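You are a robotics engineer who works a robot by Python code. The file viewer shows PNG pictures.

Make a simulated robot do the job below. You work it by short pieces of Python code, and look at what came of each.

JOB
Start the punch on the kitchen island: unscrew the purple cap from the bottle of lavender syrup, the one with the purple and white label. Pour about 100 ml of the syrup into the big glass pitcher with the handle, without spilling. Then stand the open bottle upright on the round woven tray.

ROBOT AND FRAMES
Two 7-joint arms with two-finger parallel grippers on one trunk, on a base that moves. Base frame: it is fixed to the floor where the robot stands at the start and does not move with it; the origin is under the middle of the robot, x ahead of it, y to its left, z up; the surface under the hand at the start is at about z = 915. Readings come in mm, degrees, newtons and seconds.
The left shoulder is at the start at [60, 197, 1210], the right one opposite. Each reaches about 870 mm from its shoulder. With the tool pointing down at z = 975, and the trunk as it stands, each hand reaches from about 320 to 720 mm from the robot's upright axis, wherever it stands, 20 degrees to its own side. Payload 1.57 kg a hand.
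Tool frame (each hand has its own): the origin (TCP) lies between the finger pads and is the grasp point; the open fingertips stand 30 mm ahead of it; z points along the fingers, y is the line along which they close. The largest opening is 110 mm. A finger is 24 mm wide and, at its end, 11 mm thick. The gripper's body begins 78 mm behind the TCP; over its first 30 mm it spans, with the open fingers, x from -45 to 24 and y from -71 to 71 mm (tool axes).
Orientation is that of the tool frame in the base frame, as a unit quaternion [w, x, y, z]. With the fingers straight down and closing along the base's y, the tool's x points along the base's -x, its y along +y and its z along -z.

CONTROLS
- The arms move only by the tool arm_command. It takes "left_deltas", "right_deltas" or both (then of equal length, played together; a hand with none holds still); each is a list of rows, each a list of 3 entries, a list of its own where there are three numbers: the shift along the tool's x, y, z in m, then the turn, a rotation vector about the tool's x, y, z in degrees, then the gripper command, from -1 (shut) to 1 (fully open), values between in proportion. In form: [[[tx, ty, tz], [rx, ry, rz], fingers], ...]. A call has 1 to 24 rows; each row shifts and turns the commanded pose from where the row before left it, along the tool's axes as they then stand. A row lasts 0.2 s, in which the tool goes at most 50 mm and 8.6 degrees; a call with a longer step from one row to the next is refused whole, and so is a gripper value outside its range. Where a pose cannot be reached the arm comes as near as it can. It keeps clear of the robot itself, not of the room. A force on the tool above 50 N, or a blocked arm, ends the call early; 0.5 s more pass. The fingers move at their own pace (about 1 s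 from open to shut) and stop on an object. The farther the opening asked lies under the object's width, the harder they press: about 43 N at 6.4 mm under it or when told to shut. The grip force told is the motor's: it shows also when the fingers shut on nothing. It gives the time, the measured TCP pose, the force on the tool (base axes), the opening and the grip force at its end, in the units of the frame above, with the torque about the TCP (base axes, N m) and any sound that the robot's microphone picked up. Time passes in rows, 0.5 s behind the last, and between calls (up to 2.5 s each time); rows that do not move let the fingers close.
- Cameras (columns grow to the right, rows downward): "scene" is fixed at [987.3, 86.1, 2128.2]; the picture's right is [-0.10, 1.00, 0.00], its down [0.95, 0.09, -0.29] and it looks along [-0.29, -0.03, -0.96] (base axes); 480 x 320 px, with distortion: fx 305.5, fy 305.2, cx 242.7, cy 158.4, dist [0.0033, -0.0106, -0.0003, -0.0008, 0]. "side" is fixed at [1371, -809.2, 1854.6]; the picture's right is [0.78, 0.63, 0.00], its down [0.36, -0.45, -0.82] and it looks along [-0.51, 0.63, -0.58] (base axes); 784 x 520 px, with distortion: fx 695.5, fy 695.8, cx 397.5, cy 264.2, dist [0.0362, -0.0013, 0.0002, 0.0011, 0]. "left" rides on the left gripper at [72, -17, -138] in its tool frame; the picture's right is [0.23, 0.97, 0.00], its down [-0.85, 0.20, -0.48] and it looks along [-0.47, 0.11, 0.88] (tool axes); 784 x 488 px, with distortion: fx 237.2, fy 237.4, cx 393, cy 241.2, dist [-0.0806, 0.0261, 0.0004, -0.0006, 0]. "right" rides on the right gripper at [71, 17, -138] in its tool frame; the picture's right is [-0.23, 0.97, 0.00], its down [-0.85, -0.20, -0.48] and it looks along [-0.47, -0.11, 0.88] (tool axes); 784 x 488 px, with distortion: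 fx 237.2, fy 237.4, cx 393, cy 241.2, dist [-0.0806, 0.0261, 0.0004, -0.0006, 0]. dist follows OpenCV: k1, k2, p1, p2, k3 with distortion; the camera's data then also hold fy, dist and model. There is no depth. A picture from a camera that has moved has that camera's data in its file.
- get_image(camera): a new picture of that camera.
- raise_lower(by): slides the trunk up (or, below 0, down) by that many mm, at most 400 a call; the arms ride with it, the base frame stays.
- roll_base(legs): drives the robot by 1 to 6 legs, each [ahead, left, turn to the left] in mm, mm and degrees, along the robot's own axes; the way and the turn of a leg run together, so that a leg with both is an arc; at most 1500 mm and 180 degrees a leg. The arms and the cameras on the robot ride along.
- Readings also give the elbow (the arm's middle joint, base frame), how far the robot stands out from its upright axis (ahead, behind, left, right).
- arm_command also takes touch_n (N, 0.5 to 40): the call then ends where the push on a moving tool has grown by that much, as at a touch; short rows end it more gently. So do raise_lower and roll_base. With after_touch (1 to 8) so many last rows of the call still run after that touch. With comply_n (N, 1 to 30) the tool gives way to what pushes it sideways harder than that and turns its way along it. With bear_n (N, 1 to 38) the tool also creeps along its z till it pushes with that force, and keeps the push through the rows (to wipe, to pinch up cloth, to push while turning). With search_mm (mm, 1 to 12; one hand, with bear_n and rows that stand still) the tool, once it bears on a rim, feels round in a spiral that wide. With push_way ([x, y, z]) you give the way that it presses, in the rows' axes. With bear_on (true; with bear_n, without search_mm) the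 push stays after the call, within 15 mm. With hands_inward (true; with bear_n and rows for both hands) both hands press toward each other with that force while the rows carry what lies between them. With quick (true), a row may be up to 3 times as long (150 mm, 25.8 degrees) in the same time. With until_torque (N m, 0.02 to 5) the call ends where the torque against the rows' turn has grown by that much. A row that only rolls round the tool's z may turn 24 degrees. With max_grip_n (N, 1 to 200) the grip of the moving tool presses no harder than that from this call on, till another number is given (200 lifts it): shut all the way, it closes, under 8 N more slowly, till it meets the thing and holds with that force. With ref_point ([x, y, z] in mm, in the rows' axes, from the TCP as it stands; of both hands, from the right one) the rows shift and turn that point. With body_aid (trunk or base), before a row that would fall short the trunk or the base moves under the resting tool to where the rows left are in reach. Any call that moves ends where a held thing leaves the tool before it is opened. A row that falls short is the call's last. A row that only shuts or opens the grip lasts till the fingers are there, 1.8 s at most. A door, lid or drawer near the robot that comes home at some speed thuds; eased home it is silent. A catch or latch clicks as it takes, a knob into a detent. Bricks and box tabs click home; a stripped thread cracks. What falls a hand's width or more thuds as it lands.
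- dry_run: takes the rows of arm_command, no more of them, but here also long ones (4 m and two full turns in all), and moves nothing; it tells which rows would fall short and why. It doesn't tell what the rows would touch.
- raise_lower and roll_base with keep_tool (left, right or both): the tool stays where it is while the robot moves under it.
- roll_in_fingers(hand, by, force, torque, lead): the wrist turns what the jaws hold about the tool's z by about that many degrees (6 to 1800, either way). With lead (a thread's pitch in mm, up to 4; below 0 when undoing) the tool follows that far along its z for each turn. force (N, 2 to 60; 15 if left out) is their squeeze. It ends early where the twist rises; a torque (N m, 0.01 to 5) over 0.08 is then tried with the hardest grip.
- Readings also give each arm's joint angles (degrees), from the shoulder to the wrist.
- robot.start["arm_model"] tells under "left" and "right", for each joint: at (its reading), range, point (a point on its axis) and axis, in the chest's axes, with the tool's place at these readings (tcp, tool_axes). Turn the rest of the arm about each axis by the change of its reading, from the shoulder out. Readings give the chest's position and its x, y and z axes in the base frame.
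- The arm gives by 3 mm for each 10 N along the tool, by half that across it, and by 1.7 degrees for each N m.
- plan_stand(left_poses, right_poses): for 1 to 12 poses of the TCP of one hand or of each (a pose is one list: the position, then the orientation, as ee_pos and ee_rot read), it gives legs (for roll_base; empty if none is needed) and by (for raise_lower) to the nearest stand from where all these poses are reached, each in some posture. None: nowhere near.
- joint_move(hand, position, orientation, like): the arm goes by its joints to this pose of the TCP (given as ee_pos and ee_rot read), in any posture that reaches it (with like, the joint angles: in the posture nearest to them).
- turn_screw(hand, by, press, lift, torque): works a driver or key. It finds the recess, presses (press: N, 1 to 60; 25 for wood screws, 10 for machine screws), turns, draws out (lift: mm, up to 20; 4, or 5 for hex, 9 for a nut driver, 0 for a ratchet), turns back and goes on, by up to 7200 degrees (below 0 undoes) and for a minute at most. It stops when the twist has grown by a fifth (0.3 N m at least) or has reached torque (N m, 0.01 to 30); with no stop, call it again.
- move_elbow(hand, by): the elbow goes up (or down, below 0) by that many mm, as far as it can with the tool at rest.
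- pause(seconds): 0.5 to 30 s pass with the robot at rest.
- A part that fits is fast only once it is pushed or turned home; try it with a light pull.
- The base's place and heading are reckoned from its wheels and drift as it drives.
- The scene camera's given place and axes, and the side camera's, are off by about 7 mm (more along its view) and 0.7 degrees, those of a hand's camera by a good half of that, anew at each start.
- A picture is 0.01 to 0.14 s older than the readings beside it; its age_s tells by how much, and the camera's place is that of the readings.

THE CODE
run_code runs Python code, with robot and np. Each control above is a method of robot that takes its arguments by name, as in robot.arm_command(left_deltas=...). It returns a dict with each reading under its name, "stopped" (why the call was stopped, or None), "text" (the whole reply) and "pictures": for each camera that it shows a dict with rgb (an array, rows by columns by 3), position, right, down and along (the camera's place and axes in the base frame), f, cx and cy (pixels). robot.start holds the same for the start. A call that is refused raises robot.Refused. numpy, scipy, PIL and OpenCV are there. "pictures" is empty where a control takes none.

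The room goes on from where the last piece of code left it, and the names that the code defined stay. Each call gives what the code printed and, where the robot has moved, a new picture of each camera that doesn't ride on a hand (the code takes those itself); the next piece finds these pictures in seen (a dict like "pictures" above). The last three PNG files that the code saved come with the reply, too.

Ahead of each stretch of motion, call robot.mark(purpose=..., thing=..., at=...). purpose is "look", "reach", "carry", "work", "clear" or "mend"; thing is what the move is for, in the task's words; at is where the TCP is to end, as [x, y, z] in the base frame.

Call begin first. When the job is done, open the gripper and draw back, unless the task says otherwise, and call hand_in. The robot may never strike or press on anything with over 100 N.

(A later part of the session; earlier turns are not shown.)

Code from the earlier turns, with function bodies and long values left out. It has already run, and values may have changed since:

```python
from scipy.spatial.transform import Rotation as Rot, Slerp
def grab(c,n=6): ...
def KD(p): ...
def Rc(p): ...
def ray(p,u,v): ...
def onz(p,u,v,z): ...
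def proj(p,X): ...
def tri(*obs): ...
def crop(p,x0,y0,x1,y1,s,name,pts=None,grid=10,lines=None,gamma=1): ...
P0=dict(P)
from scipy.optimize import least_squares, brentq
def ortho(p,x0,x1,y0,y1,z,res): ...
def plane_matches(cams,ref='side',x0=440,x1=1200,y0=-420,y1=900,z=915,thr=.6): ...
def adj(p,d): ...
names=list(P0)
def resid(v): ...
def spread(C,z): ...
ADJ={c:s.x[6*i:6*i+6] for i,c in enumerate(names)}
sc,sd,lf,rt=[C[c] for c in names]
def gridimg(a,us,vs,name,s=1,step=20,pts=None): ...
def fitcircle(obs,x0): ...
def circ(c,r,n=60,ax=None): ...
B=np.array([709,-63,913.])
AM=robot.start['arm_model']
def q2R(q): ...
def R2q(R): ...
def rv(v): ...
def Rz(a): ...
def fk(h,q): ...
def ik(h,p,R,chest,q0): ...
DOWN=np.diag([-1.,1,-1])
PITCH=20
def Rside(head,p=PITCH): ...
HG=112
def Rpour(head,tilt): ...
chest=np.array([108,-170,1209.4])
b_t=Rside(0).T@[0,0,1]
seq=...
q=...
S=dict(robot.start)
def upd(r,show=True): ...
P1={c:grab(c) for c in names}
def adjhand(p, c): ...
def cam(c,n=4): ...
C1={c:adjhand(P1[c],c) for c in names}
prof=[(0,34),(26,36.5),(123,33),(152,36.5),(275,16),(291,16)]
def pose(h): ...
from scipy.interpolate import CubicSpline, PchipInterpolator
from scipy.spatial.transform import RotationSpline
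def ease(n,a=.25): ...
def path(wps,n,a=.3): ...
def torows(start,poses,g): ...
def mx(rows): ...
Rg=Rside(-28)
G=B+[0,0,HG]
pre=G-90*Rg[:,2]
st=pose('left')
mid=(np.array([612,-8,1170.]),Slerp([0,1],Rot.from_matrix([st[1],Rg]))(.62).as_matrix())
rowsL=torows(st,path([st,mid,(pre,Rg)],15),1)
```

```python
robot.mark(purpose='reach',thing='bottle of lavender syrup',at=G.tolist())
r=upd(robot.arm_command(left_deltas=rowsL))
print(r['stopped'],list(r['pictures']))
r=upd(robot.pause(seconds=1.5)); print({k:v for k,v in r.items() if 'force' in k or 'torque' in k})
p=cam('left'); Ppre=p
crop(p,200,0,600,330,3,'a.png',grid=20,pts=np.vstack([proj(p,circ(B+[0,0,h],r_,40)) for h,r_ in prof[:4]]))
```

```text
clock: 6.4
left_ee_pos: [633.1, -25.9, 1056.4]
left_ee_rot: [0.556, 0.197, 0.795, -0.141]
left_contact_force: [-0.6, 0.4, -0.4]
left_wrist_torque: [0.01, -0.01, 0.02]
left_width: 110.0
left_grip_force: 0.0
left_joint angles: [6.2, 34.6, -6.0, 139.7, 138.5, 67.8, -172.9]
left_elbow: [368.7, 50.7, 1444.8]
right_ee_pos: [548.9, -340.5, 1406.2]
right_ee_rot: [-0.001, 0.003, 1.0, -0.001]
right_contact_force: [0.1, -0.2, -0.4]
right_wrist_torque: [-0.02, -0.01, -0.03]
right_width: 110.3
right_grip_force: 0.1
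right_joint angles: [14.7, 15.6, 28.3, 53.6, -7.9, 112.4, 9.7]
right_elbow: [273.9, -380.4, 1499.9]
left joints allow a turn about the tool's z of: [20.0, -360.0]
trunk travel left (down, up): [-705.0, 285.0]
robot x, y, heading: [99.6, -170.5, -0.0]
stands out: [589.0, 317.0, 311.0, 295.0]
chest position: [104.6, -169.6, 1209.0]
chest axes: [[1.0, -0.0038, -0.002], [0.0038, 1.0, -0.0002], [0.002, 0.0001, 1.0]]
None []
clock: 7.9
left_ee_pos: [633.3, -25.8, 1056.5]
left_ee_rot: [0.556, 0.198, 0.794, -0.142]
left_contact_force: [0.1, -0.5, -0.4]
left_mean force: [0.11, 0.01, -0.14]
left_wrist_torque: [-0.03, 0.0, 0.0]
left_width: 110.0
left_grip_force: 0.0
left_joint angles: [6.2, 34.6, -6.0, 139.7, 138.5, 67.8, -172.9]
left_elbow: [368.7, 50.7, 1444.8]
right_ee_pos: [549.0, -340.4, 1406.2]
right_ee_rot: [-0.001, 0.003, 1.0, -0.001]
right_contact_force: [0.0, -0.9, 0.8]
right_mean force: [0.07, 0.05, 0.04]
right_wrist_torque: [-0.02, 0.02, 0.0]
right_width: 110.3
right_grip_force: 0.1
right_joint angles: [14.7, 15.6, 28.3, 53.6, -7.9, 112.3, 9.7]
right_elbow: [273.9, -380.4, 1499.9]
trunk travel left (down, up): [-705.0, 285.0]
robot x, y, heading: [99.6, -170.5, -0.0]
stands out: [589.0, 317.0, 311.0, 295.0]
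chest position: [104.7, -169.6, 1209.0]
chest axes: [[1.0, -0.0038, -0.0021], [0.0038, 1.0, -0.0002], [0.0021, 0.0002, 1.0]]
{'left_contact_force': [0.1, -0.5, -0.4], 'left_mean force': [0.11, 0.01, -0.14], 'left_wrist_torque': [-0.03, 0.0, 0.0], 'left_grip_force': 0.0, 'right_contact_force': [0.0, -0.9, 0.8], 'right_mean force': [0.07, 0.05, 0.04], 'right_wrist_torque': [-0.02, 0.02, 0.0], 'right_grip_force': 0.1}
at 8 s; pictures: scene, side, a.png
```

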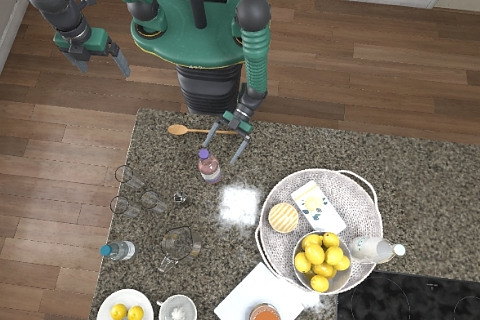

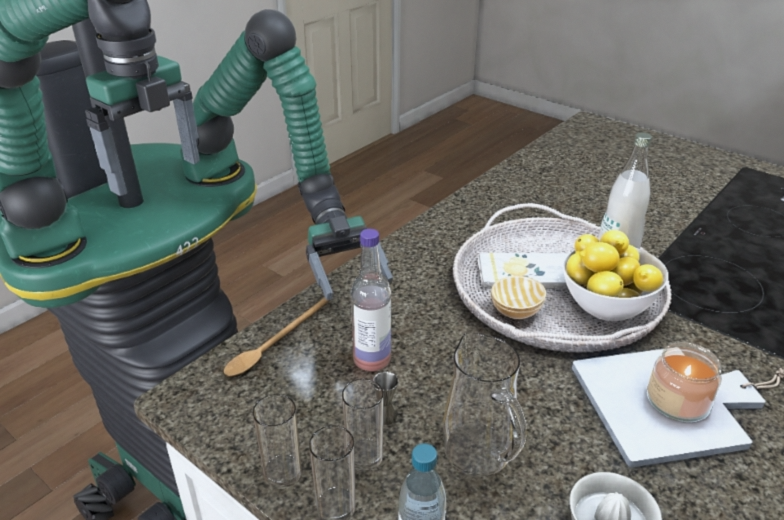

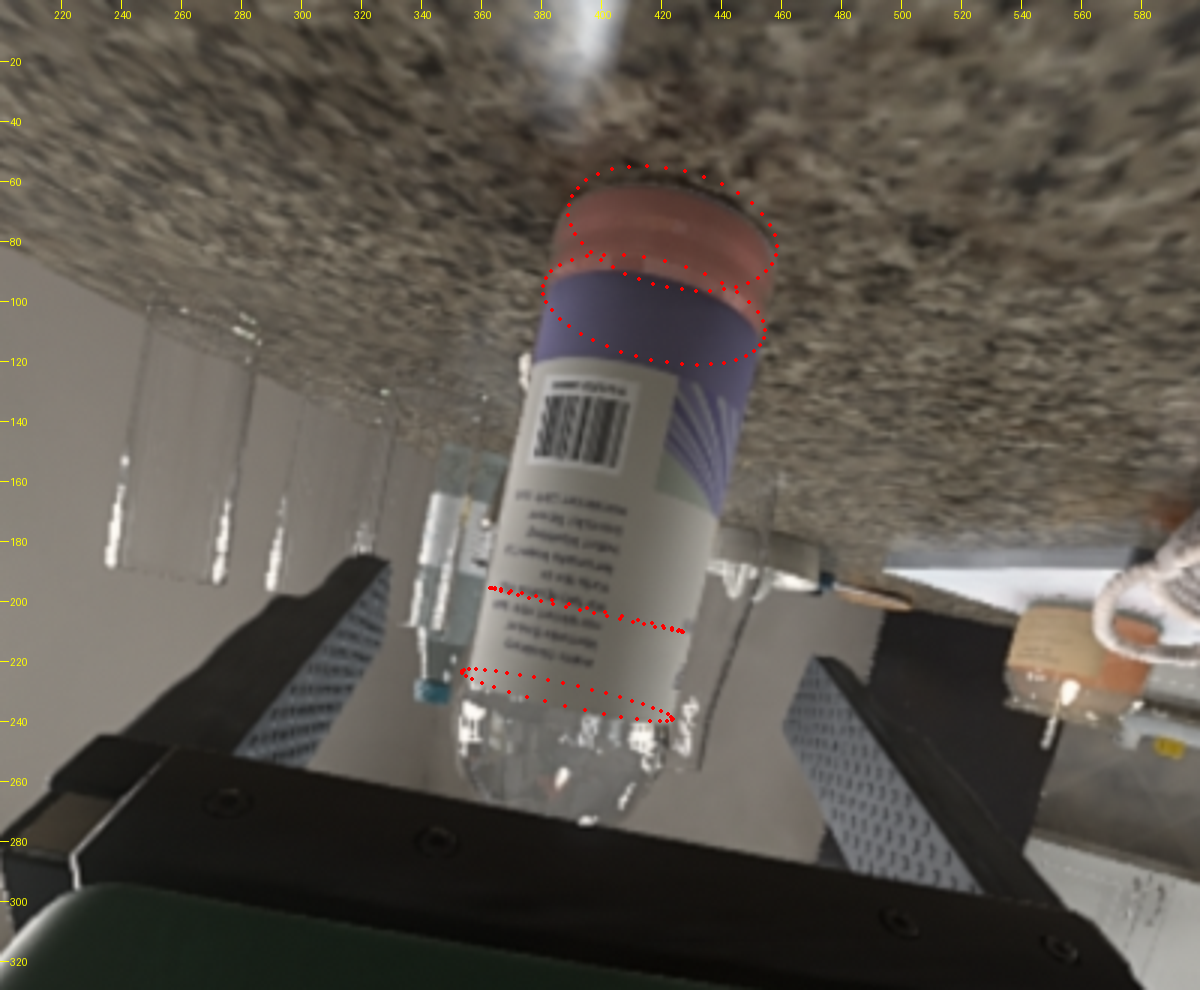

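```python
st=pose('left'); G=np.array([709,-63,1027.])
H=(np.array([615,-140,1042.]),Rside(-45))
def pourpose(t,head=10,M=(988,-108,1155)):
    R=Rpour(head,t); return (np.array(M,float)-R@b_t*177,R)
for nm,via in [('direct',[(np.array([800,20,1090.]),Rside(-5))]),
   ('high',[(np.array([790,-130,1170.]),Rside(-40)),(np.array([900,-30,1250.]),Rside(-15)),(np.array([930,30,1220.]),Rpour(5,30))]),
   ('mid',[(np.array([790,-130,1150.]),Rside(-40)),(np.array([880,-20,1200.]),Rpour(-15,15)),(np.array([930,50,1170.]),Rpour(5,40))])]:
    poses=[(G,Rg),H]+via+[pourpose(60,M=(988,-108,1200)),pourpose(80),pourpose(90)]
    r=robot.dry_run(left_deltas=torows(st,poses,-1)); print(nm,r)
```

```text
direct {'stopped': None, 'text': "left hand would fall short: row 4, 5, 6 (row 4: the arm would meet the robot's body; short by 158.0 mm and 59.0 degrees; another posture of the arm reaches the last pose; with body_aid the robot looks for a place from which the rows are in reach)", 'left hand would fall short': "row 4, 5, 6 (row 4: the arm would meet the robot's body; short by 158.0 mm and 59.0 degrees; another posture of the arm reaches the last pose; with body_aid the robot looks for a place from which the rows are in reach)", 'pictures': {}}
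high {'stopped': None, 'text': "left hand would fall short: row 5, 6, 7, 8 (row 5: the arm would meet the robot's body; short by 11.0 mm and 5.0 degrees; another posture of the arm reaches the last pose; with body_aid the robot looks for a place from which the rows are in reach)", 'left hand would fall short': "row 5, 6, 7, 8 (row 5: the arm would meet the robot's body; short by 11.0 mm and 5.0 degrees; another posture of the arm reaches the last pose; with body_aid the robot looks for a place from which the rows are in reach)", 'pictures': {}}
mid {'stopped': None, 'text': "left hand would fall short: row 5, 6, 7, 8 (row 5: the arm would meet the robot's body; short by 44.0 mm and 15.0 degrees; another posture of the arm reaches the last pose; with body_aid the robot looks for a place from which the rows are in reach)", 'left hand would fall short': "row 5, 6, 7, 8 (row 5: the arm would meet the robot's body; short by 44.0 mm and 15.0 degrees; another posture of the arm reaches the last pose; with body_aid the robot looks for a place from which the rows are in reach)", 'pictures': {}}
at 8 s; pictures: scene, side
```

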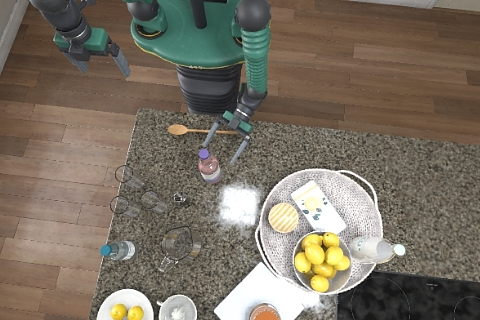

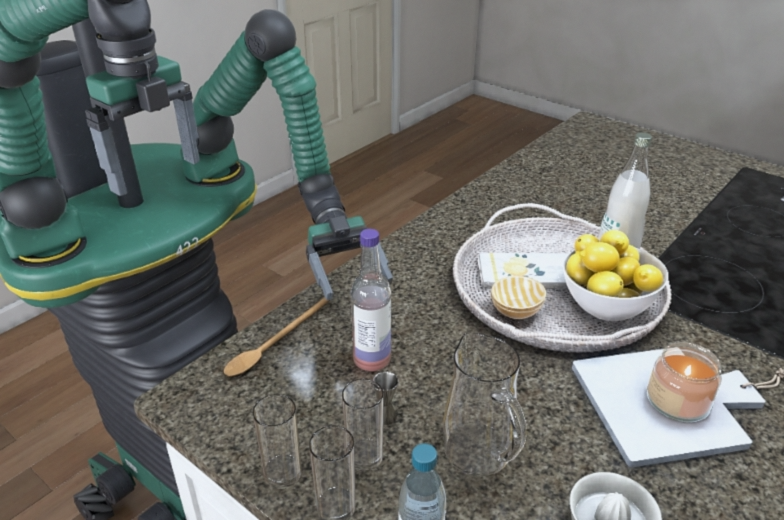

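```python
import time
SH=np.array([162,27.5,1210.])
def aligned(alpha,head,pitch=20,tilt=0):
    r=312.6*np.cos(np.radians(alpha))+(311.4+243)*np.cos(np.radians(pitch)); z=312.6*np.sin(np.radians(alpha))-(311.4+243)*np.sin(np.radians(pitch))
    return (SH+Rz(head)@[r,0,z],Rside(head,pitch)@Rz(tilt))
def dr(poses):
    t=robot.dry_run(left_deltas=torows(pose('left'),poses,-1))['text']; return t[:150]
t0=time.time()
print(dr([(G,Rg),H]))
for alpha in (20,30,40):
  for head in (-10,3):
    for pit in (20,30):
        A=aligned(alpha,head,pit)
        print(alpha,head,pit,A[0].round(),dr([(G,Rg),H,A,pourpose(60,M=(988,-108,1220)),pourpose(80),pourpose(90)]))
print(time.time()-t0)
```

```text
every row is in reach
20 -10 20 [ 964. -114. 1127.] left hand would fall short: row 4, 5, 6 (row 4: the arm would meet the robot's body; short by 97.0 mm and 39.0 degrees; another posture of the arm rea
20 -10 30 [ 924. -107. 1040.] left hand would fall short: row 4, 5, 6 (row 4: the arm would meet the robot's body; short by 123.0 mm and 43.0 degrees; another posture of the arm re
20 3 20 [ 976.   70. 1127.] every row is in reach
20 3 30 [ 935.   68. 1040.] left hand would fall short: row 4 (row 4: the arm would meet the robot's body; short by 46.0 mm and 29.0 degrees; another posture of the arm reaches t
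30 -10 20 [ 942. -110. 1177.] left hand would fall short: row 4, 5, 6 (row 4: the arm would meet the robot's body; short by 100.0 mm and 39.0 degrees; another posture of the arm re
30 -10 30 [ 901. -103. 1089.] left hand would fall short: row 4, 5, 6 (row 4: the arm would meet the robot's body; short by 112.0 mm and 43.0 degrees; another posture of the arm re
30 3 20 [ 953.   69. 1177.] left hand would fall short: row 4, 5, 6 (row 4: the arm would meet the robot's body; short by 26.0 mm and 30.0 degrees; another posture of the arm rea
30 3 30 [ 912.   67. 1089.] left hand would fall short: row 4, 5, 6 (row 4: the arm would meet the robot's body; short by 37.0 mm and 33.0 degrees; another posture of the arm rea
40 -10 20 [ 911. -105. 1221.] left hand would fall short: row 4, 5, 6 (row 4: the arm would meet the robot's body; short by 124.0 mm and 43.0 degrees; another posture of the arm re
40 -10 30 [ 871.  -97. 1134.] left hand would fall short: row 4, 5, 6 (row 4: the arm would meet the robot's body; short by 124.0 mm and 47.0 degrees; another posture of the arm re
40 3 20 [ 921.   67. 1221.] left hand would fall short: row 4, 5, 6 (row 4: the arm would meet the robot's body; short by 57.0 mm and 34.0 degrees; another posture of the arm rea
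40 3 30 [ 881.   65. 1134.] left hand would fall short: row 4, 5, 6 (row 4: the arm would meet the robot's body; short by 47.0 mm and 34.0 degrees; another posture of the arm rea
12.58934473991394
at 8 s; pictures: scene, side
```

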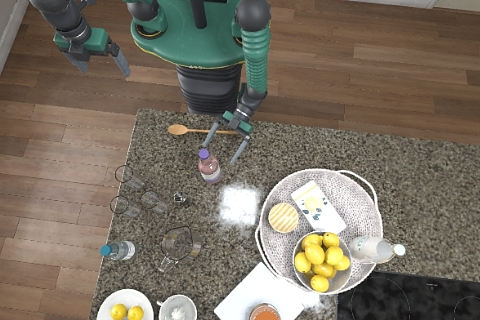

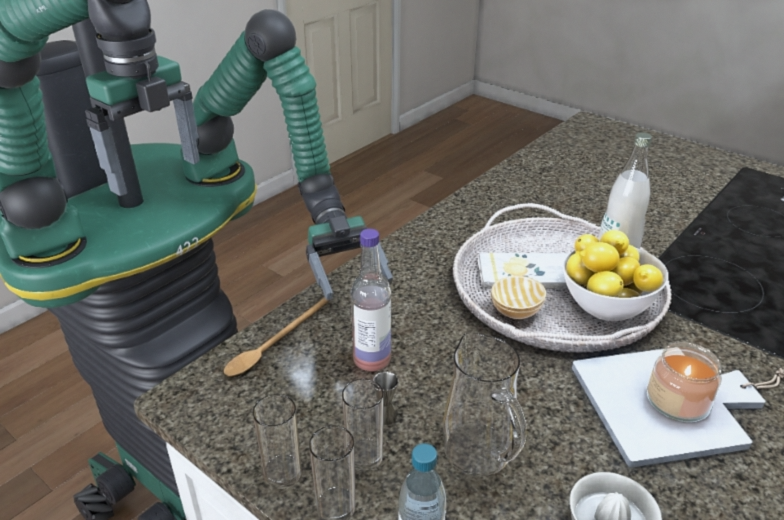

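```python
def short(r,hs=('left',)):
    print('t',r['clock'],'stopped',r['stopped'])
    for h in hs:
        print(h,{k[len(h)+1:]:v for k,v in r.items() if k.startswith(h)})
    for k,v in r.items():
        if not k.startswith(('left','right')) and k not in('text','clock','stopped','pictures','trunk travel left (down, up)','robot x, y, heading','stands out','chest position','chest axes'): print(k,v)
G=np.array([709.5,-63,1028.]); st=pose('left')
rows=torows(st,path([st,(G,Rg)],6,.45),[1,1,1,1,.8,.6])
r=upd(robot.arm_command(left_deltas=rows),False); short(r)
B=np.array([709,-63,915.])
p=cam('left'); Pg=p
crop(p,200,0,600,330,3,'a.png',grid=20,pts=np.vstack([proj(p,circ(B+[0,0,h],r_,40)) for h,r_ in [(26,36.5),(55,36.5),(100,36.5),(152,36.5)]]))
```

```text
t 9.6 stopped None
left {'ee_pos': [708.2, -61.2, 1028.7], 'ee_rot': [0.556, 0.196, 0.796, -0.138], 'contact_force': [-0.4, 0.1, -0.5], 'wrist_torque': [-0.02, -0.02, -0.02], 'width': 87.8, 'grip_force': 0.0, 'joint angles': [-6.9, 44.8, -11.0, 123.9, 146.9, 63.9, -166.2], 'elbow': [405.0, 6.9, 1402.7], "joints allow a turn about the tool's z of": [20.0, -360.0]}
at 10 s; pictures: scene, side, a.png
```

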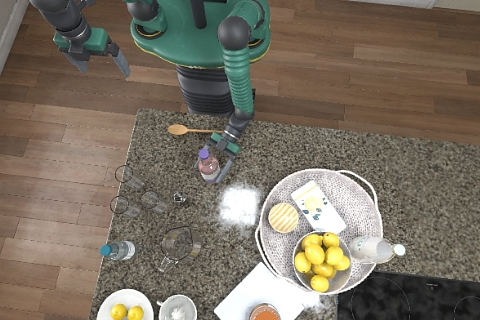

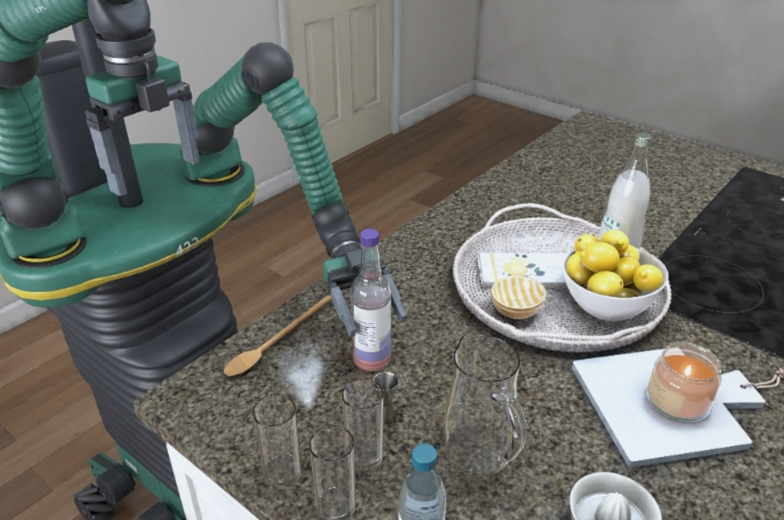

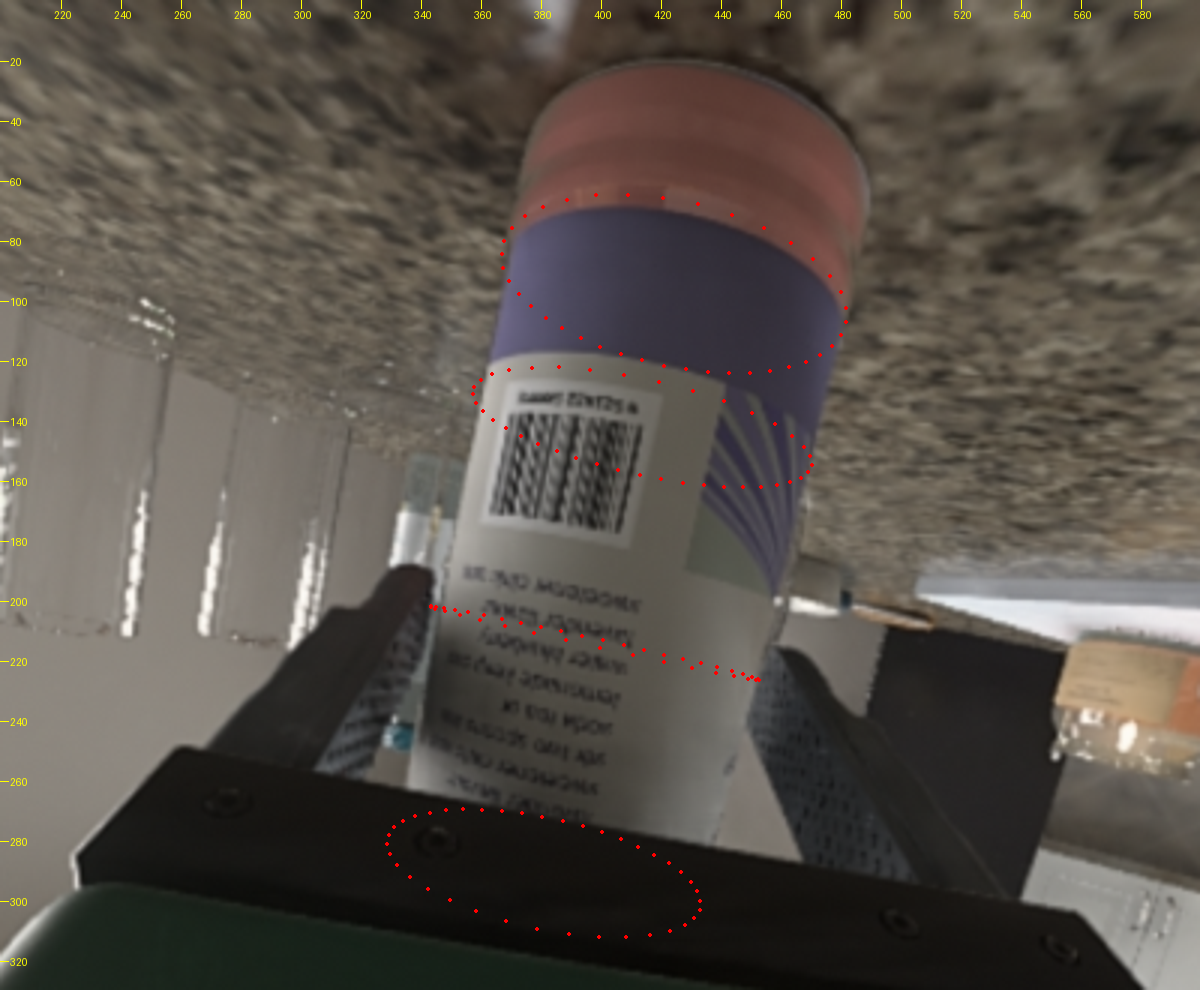

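```python
Z=[0,0,0]
r=upd(robot.arm_command(left_deltas=[[Z,Z,-1]]),False); short(r)
GR=pose('left')
assert 62<r['left_width']<76
stL=pose('left'); stR=pose('right')
H=(np.array([615,-140,1044.]),Rside(-45))
pl=path([stL,(stL[0]+[-3,-2,14],stL[1]),H],14,.4); pl+= [pl[-1]]*5
Rcap=DOWN@Rz(120)
pr=path([stR,(np.array([615,-140,1282.]),Rcap)],19,.25)
rl=torows(stL,pl,-1); rr=torows(stR,pr,np.linspace(1,0,19))
print(mx(rl),mx(rr)); d=robot.dry_run(left_deltas=rl,right_deltas=rr)['text']; print(d)
if d.startswith('every'):
    robot.mark(purpose='carry',thing='bottle of lavender syrup, to the hand that unscrews its cap',at=H[0].tolist())
    r=upd(robot.arm_command(left_deltas=rl,right_deltas=rr),False); short(r,('left','right'))
    p=cam('right'); Ph=p
    crop(p,280,100,500,290,5,'a.png',pts=proj(p,circ([pose('right')[0][0],pose('right')[0][1],1219],16,30)))
```

```text
t 10.7 stopped None
left {'ee_pos': [708.9, -62.7, 1028.8], 'ee_rot': [0.557, 0.196, 0.795, -0.139], 'contact_force': [0.1, -1.4, 0.9], 'mean force': [-0.07, -1.13, 1.07], 'wrist_torque': [-0.03, -0.04, 0.0], 'width': 73.2, 'grip_force': 42.6, 'joint angles': [-6.8, 44.8, -11.0, 123.9, 146.8, 64.0, -166.1], 'elbow': [405.0, 6.9, 1402.7], "joints allow a turn about the tool's z of": [20.0, -360.0]}
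(np.float64(15.942808028423496), np.float64(2.4650517503657783)) (np.float64(15.752116200806466), np.float64(7.681478613635751))
every row is in reach
t 15.6 stopped None
left {'ee_pos': [614.7, -139.4, 1043.9], 'ee_rot': [0.529, 0.315, 0.757, -0.218], 'contact_force': [0.4, -0.3, -3.0], 'wrist_torque': [0.0, 0.02, -0.01], 'width': 73.2, 'grip_force': 43.2, 'joint angles': [-10.6, 38.5, -10.1, 136.0, 135.2, 69.9, -171.2], 'elbow': [379.9, -6.4, 1432.5], "joints allow a turn about the tool's z of": [10.0, -360.0]}
right {'ee_pos': [612.9, -141.9, 1285.3], 'ee_rot': [-0.003, 0.866, 0.501, 0.0], 'contact_force': [0.2, 0.0, 0.9], 'wrist_torque': [-0.02, 0.0, -0.04], 'width': 55.0, 'grip_force': 0.0, 'joint angles': [-21.2, 33.5, 11.6, 48.6, -6.2, 98.2, 149.8], 'elbow': [346.7, -290.2, 1447.7], "joints allow a turn about the tool's z of": [20.0, -340.0]}
at 16 s; pictures: scene, side, a.png
```

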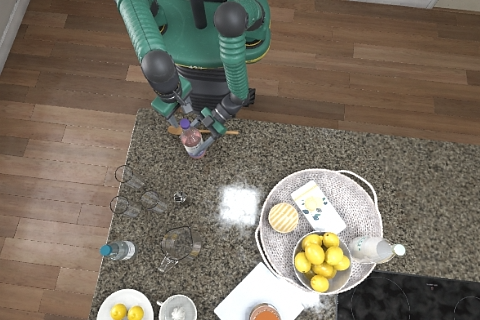

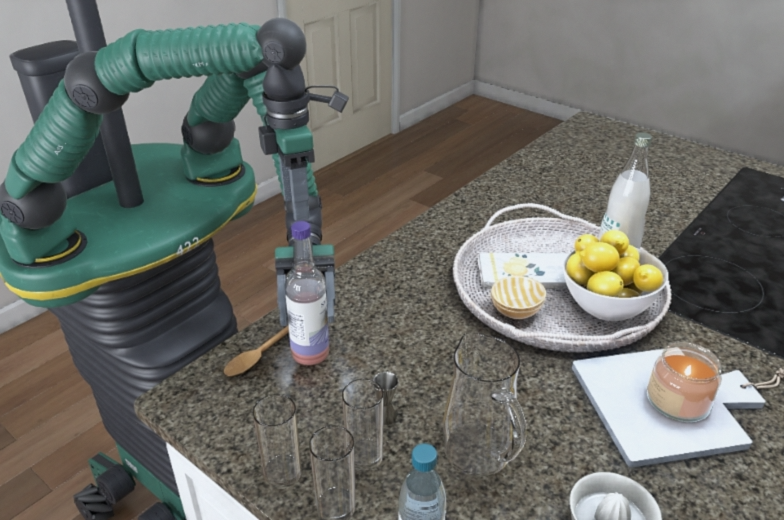

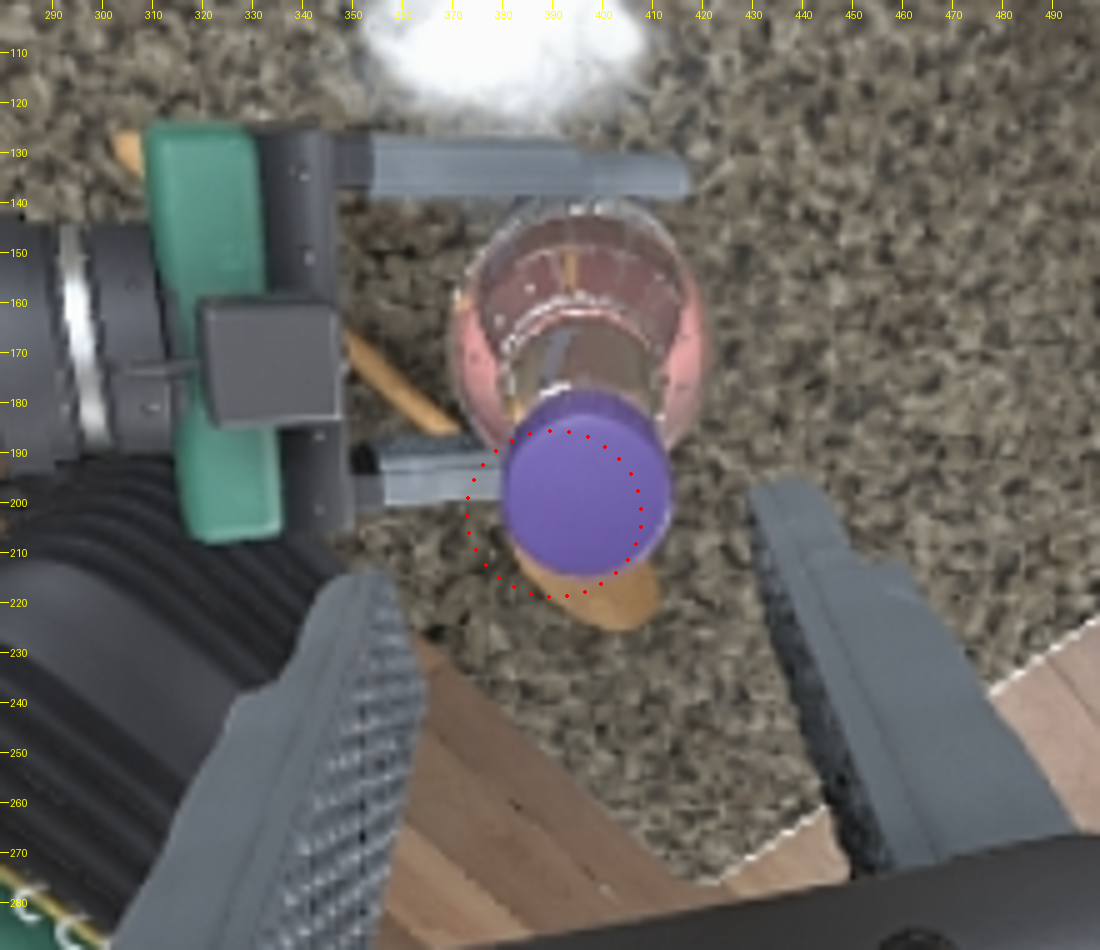

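```python
r=upd(robot.pause(seconds=2),False); short(r,('left','right'))
sd=cam('side',6); sc=cam('scene',6); p=cam('right'); Pl_hold=cam('left')
print(tri((p,396.4,198.5),(sd,299.5,226.5)), onz(p,396.4,198.5,1219))
crop(sd,260,200,350,375,7,'a.png')
crop(sc,160,100,225,170,12,'b.png')
pR,RR=pose('right'); w=S['right_width']/2
tips=[pR+RR@np.array([x,y,30]) for x in(-12,12) for y in(-w,w,-w-11,w+11)]
crop(p,320,160,480,290,7,'c.png',pts=proj(p,tips))
```

```text
t 17.6 stopped None
left {'ee_pos': [615.0, -139.4, 1043.7], 'ee_rot': [0.529, 0.315, 0.757, -0.218], 'contact_force': [0.0, -0.7, -3.7], 'mean force': [0.03, 0.01, -4.03], 'wrist_torque': [0.0, 0.02, 0.0], 'width': 73.2, 'grip_force': 42.9, 'joint angles': [-10.6, 38.5, -10.1, 136.0, 135.2, 69.9, -171.2], 'elbow': [379.9, -6.4, 1432.5]}
right {'ee_pos': [613.2, -141.8, 1284.8], 'ee_rot': [-0.003, 0.866, 0.501, -0.001], 'contact_force': [0.1, 0.2, 0.0], 'mean force': [0.17, -0.03, -0.26], 'wrist_torque': [0.01, 0.01, 0.01], 'width': 55.0, 'grip_force': 0.1, 'joint angles': [-21.2, 33.5, 11.6, 48.5, -6.2, 98.3, 149.8], 'elbow': [343.2, -290.3, 1449.5]}
(array([ 621.14, -140.83, 1220.21]), [0.9, 0.9]) [ 620.14 -141.69 1219.  ]
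at 18 s; pictures: scene, side, a.png, b.png, c.png
```

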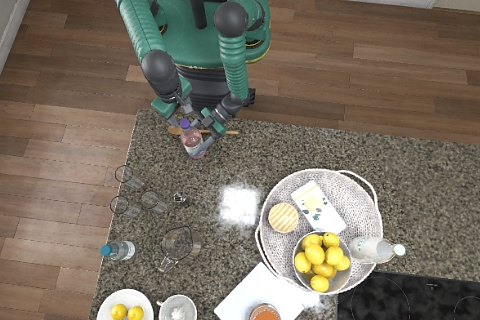

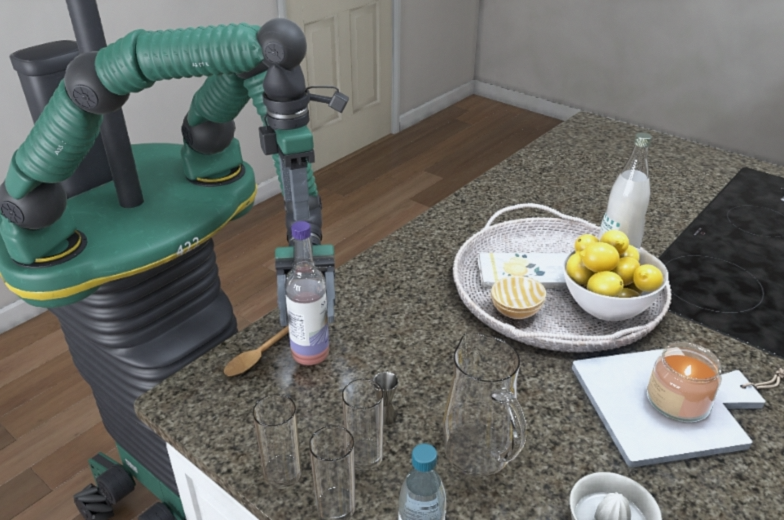

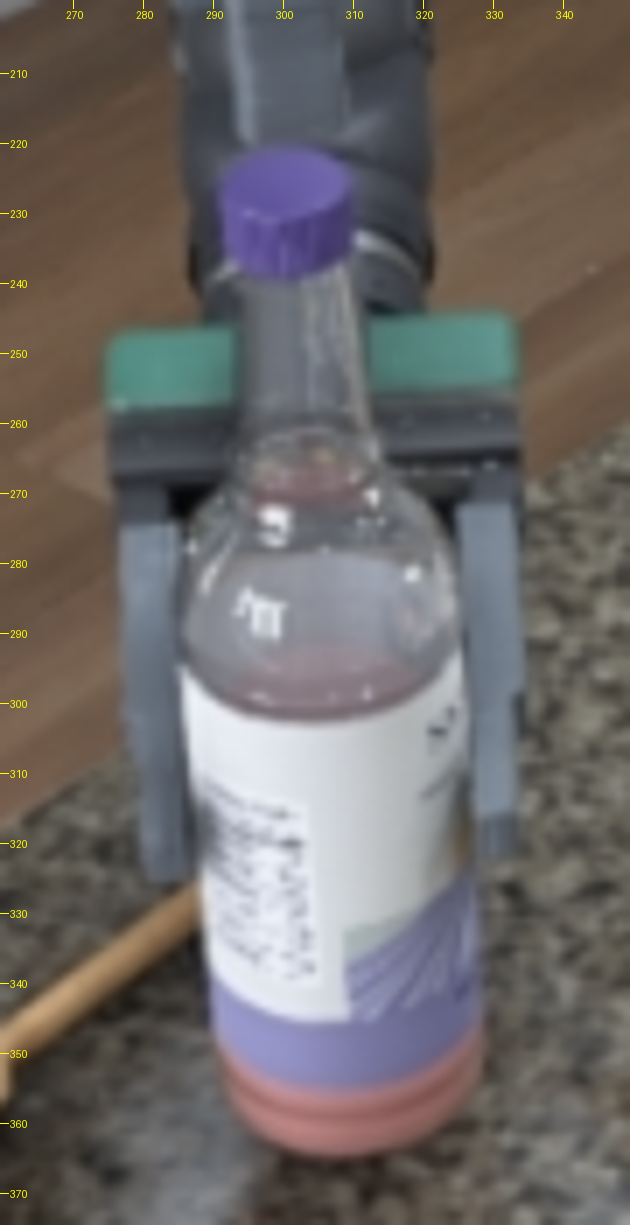

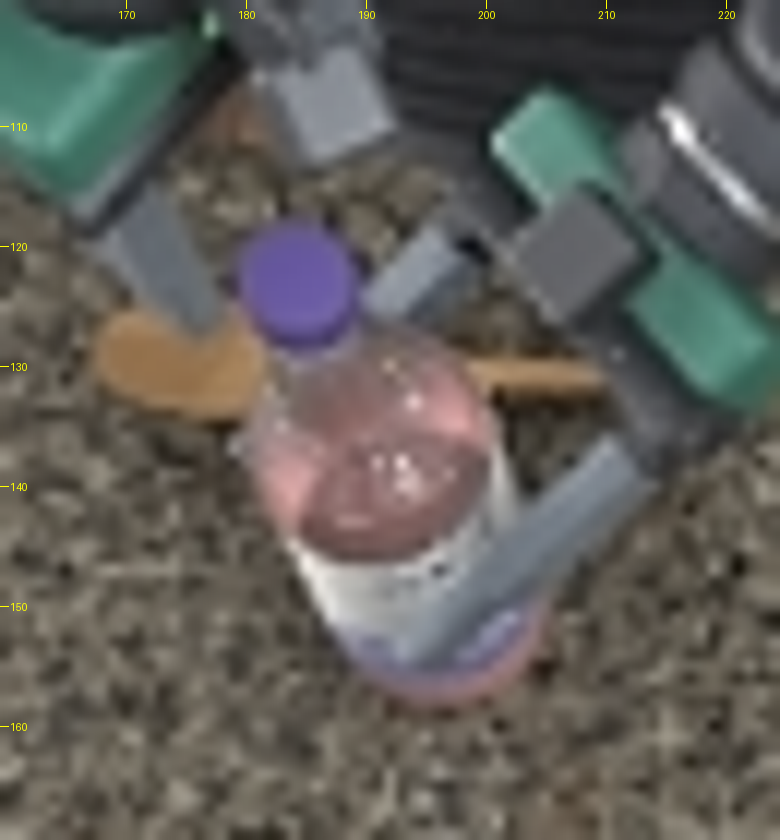

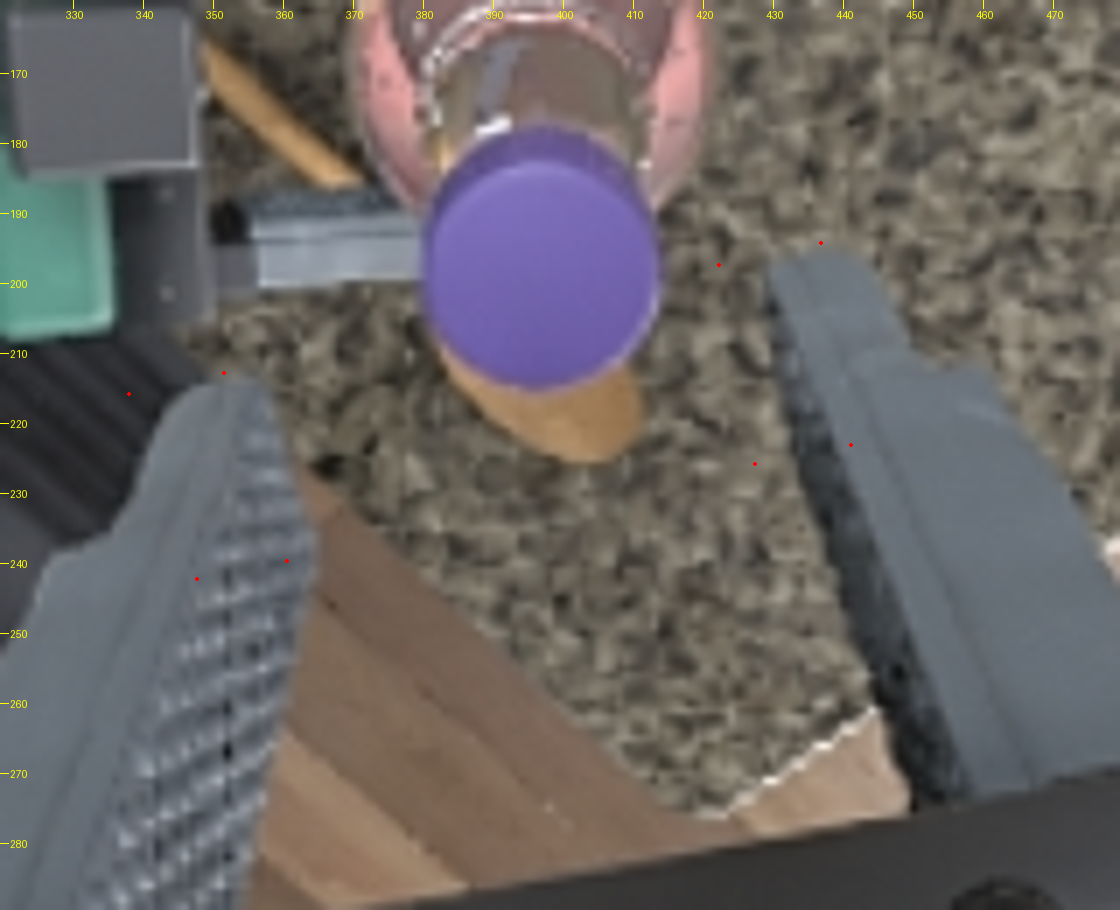

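```python
stR=pose('right'); T=stR[0]+stR[1]@[3.2,1.2,0]; T[2]=1234.5
robot.mark(purpose='reach',thing='purple cap',at=T.tolist())
r=upd(robot.arm_command(right_deltas=torows(stR,path([stR,(T,Rcap)],4,.5),[0,0,-.1,-.2])),False); short(r,('left','right'))
sd=cam('side',6); p=cam('right')
pR,RR=pose('right'); w=S['right_width']/2
tips=[pR+RR@np.array([x,y,30]) for x in(-12,12) for y in(-w,w,-w-11,w+11)]
crop(sd,270,190,335,270,10,'a.png',pts=proj(sd,tips))
crop(p,320,170,480,290,7,'c.png',pts=np.vstack([proj(p,tips),proj(p,circ(pR+RR@[0,0,14.5],16,30))])+[5.8,-1])
```

```text
t 18.8 stopped None
left {'ee_pos': [614.8, -139.3, 1043.8], 'ee_rot': [0.529, 0.315, 0.757, -0.218], 'contact_force': [-0.1, -0.1, -4.1], 'wrist_torque': [0.03, -0.02, 0.02], 'width': 73.2, 'grip_force': 43.6, 'joint angles': [-10.6, 38.5, -10.1, 136.0, 135.3, 69.9, -171.2], 'elbow': [379.9, -6.4, 1432.5]}
right {'ee_pos': [615.1, -137.8, 1234.0], 'ee_rot': [0.003, 0.865, 0.501, -0.001], 'contact_force': [-0.1, 0.6, 0.4], 'wrist_torque': [0.0, 0.02, 0.01], 'width': 43.8, 'grip_force': 0.0, 'joint angles': [-21.1, 32.2, 11.0, 60.2, -6.2, 88.0, 150.3], 'elbow': [342.7, -290.2, 1452.2], "joints allow a turn about the tool's z of": [20.0, -350.0]}
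at 19 s; pictures: scene, side, a.png, c.png
```

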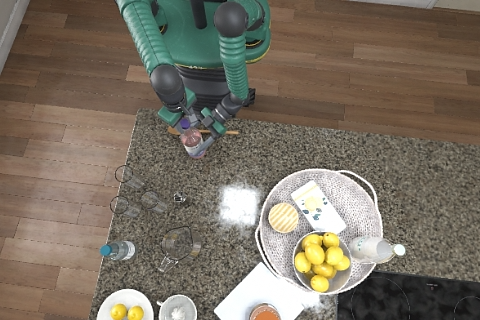

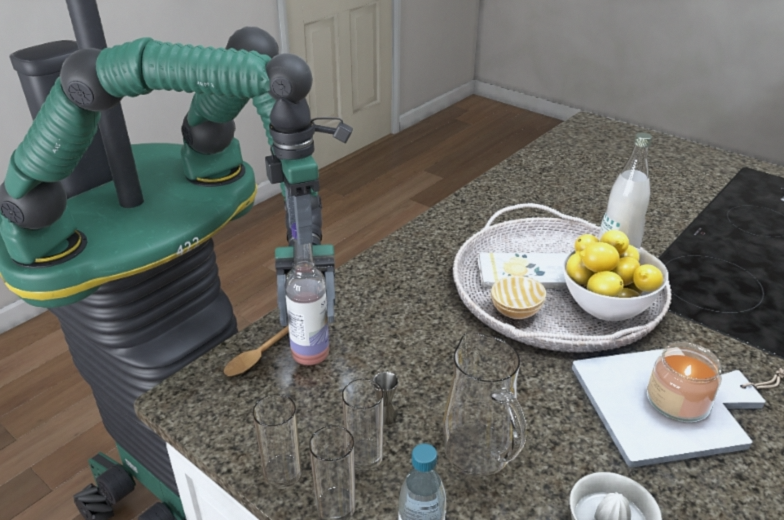

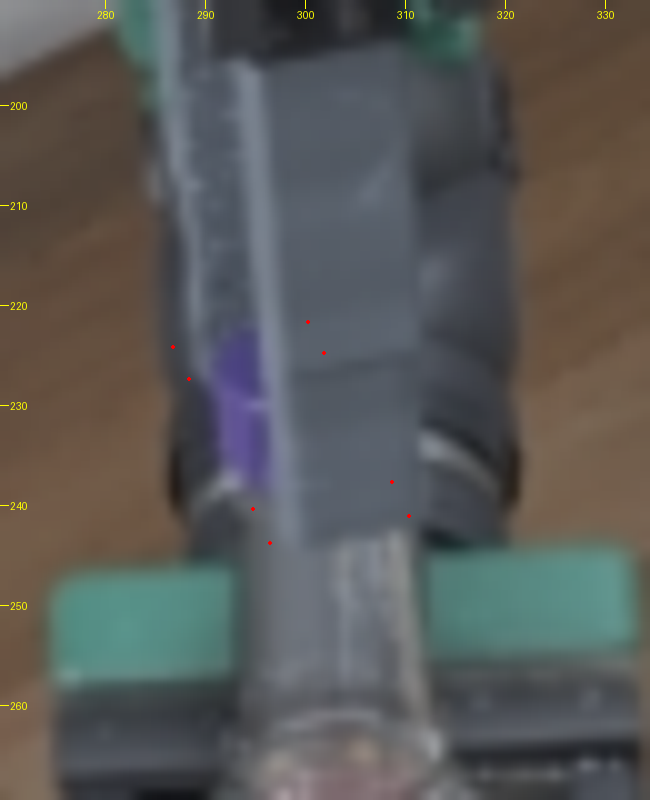

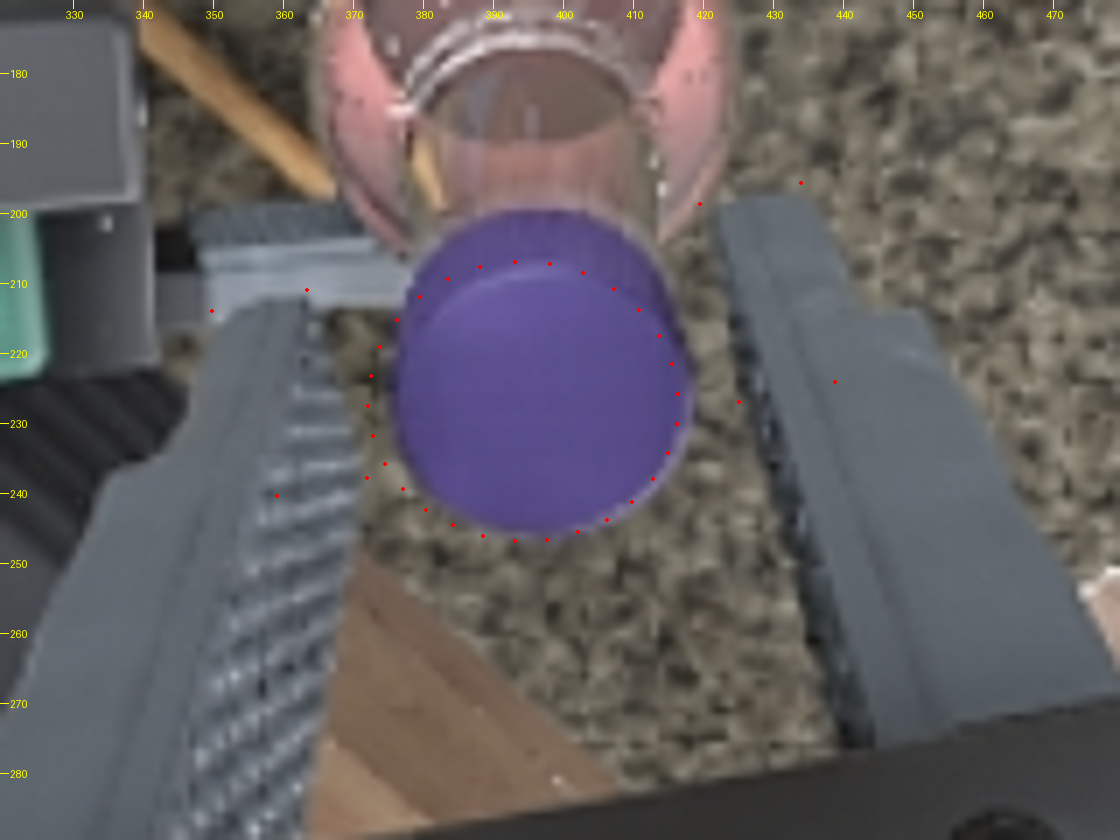

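```python
robot.mark(purpose='work',thing='purple cap',at=(pose('right')[0]+[1,-1,3]).tolist())
r=upd(robot.arm_command(right_deltas=[[[0,.0015,0],Z,-.35],[Z,Z,-1]]),False); short(r,('left','right'))
ang=np.diff(np.r_[0,ease(19,.25)])*305
print(ang.max())
rows=[[[0,0,-a/360*.003],[0,0,-a],-1] for a in ang]
d=robot.dry_run(right_deltas=rows)['text']; print(d)
if d.startswith('every') and 26<r['right_width']<34:
    r=upd(robot.arm_command(right_deltas=rows),False); short(r,('left','right'))
    sd=cam('side',6); p=cam('right')
    crop(sd,270,190,335,270,10,'a.png'); crop(p,320,170,480,290,7,'c.png')
```

```text
t 19.5 stopped None
left {'ee_pos': [615.2, -139.4, 1043.7], 'ee_rot': [0.529, 0.314, 0.758, -0.217], 'contact_force': [0.2, -1.3, -3.4], 'wrist_torque': [0.03, 0.1, -0.02], 'width': 73.2, 'grip_force': 42.9, 'joint angles': [-10.7, 38.4, -10.2, 136.0, 135.1, 69.7, -170.9], 'elbow': [380.2, -8.9, 1429.7]}
right {'ee_pos': [616.8, -137.6, 1233.1], 'ee_rot': [0.004, 0.865, 0.501, 0.0], 'contact_force': [-1.6, 0.0, -0.2], 'wrist_torque': [0.03, 0.01, -0.02], 'width': 29.8, 'grip_force': 43.3, 'joint angles': [-21.1, 32.4, 11.0, 59.9, -6.3, 88.1, 150.2], 'elbow': [344.1, -289.0, 1452.1], "joints allow a turn about the tool's z of": [20.0, -350.0]}
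19.579839212502076
every row is in reach
t 23.7 stopped None
left {'ee_pos': [615.1, -137.3, 1042.6], 'ee_rot': [0.529, 0.319, 0.755, -0.219], 'contact_force': [0.5, 1.7, -3.7], 'wrist_torque': [0.02, -0.15, 0.04], 'width': 73.2, 'grip_force': 43.2, 'joint angles': [-10.3, 38.5, -10.4, 135.7, 134.1, 70.0, -171.0], 'elbow': [380.2, -8.3, 1430.8]}
right {'ee_pos': [617.2, -139.1, 1236.0], 'ee_rot': [0.002, 0.999, 0.044, 0.0], 'contact_force': [-0.8, 0.0, -0.2], 'wrist_torque': [-0.2, 0.16, -0.01], 'width': 29.7, 'grip_force': 43.3, 'joint angles': [4.3, 45.9, 68.3, 59.3, -42.6, 97.3, -136.0], 'elbow': [394.5, -351.8, 1415.4], "joints allow a turn about the tool's z of": [330.0, -40.0]}
at 24 s; pictures: scene, side, a.png, c.png
```

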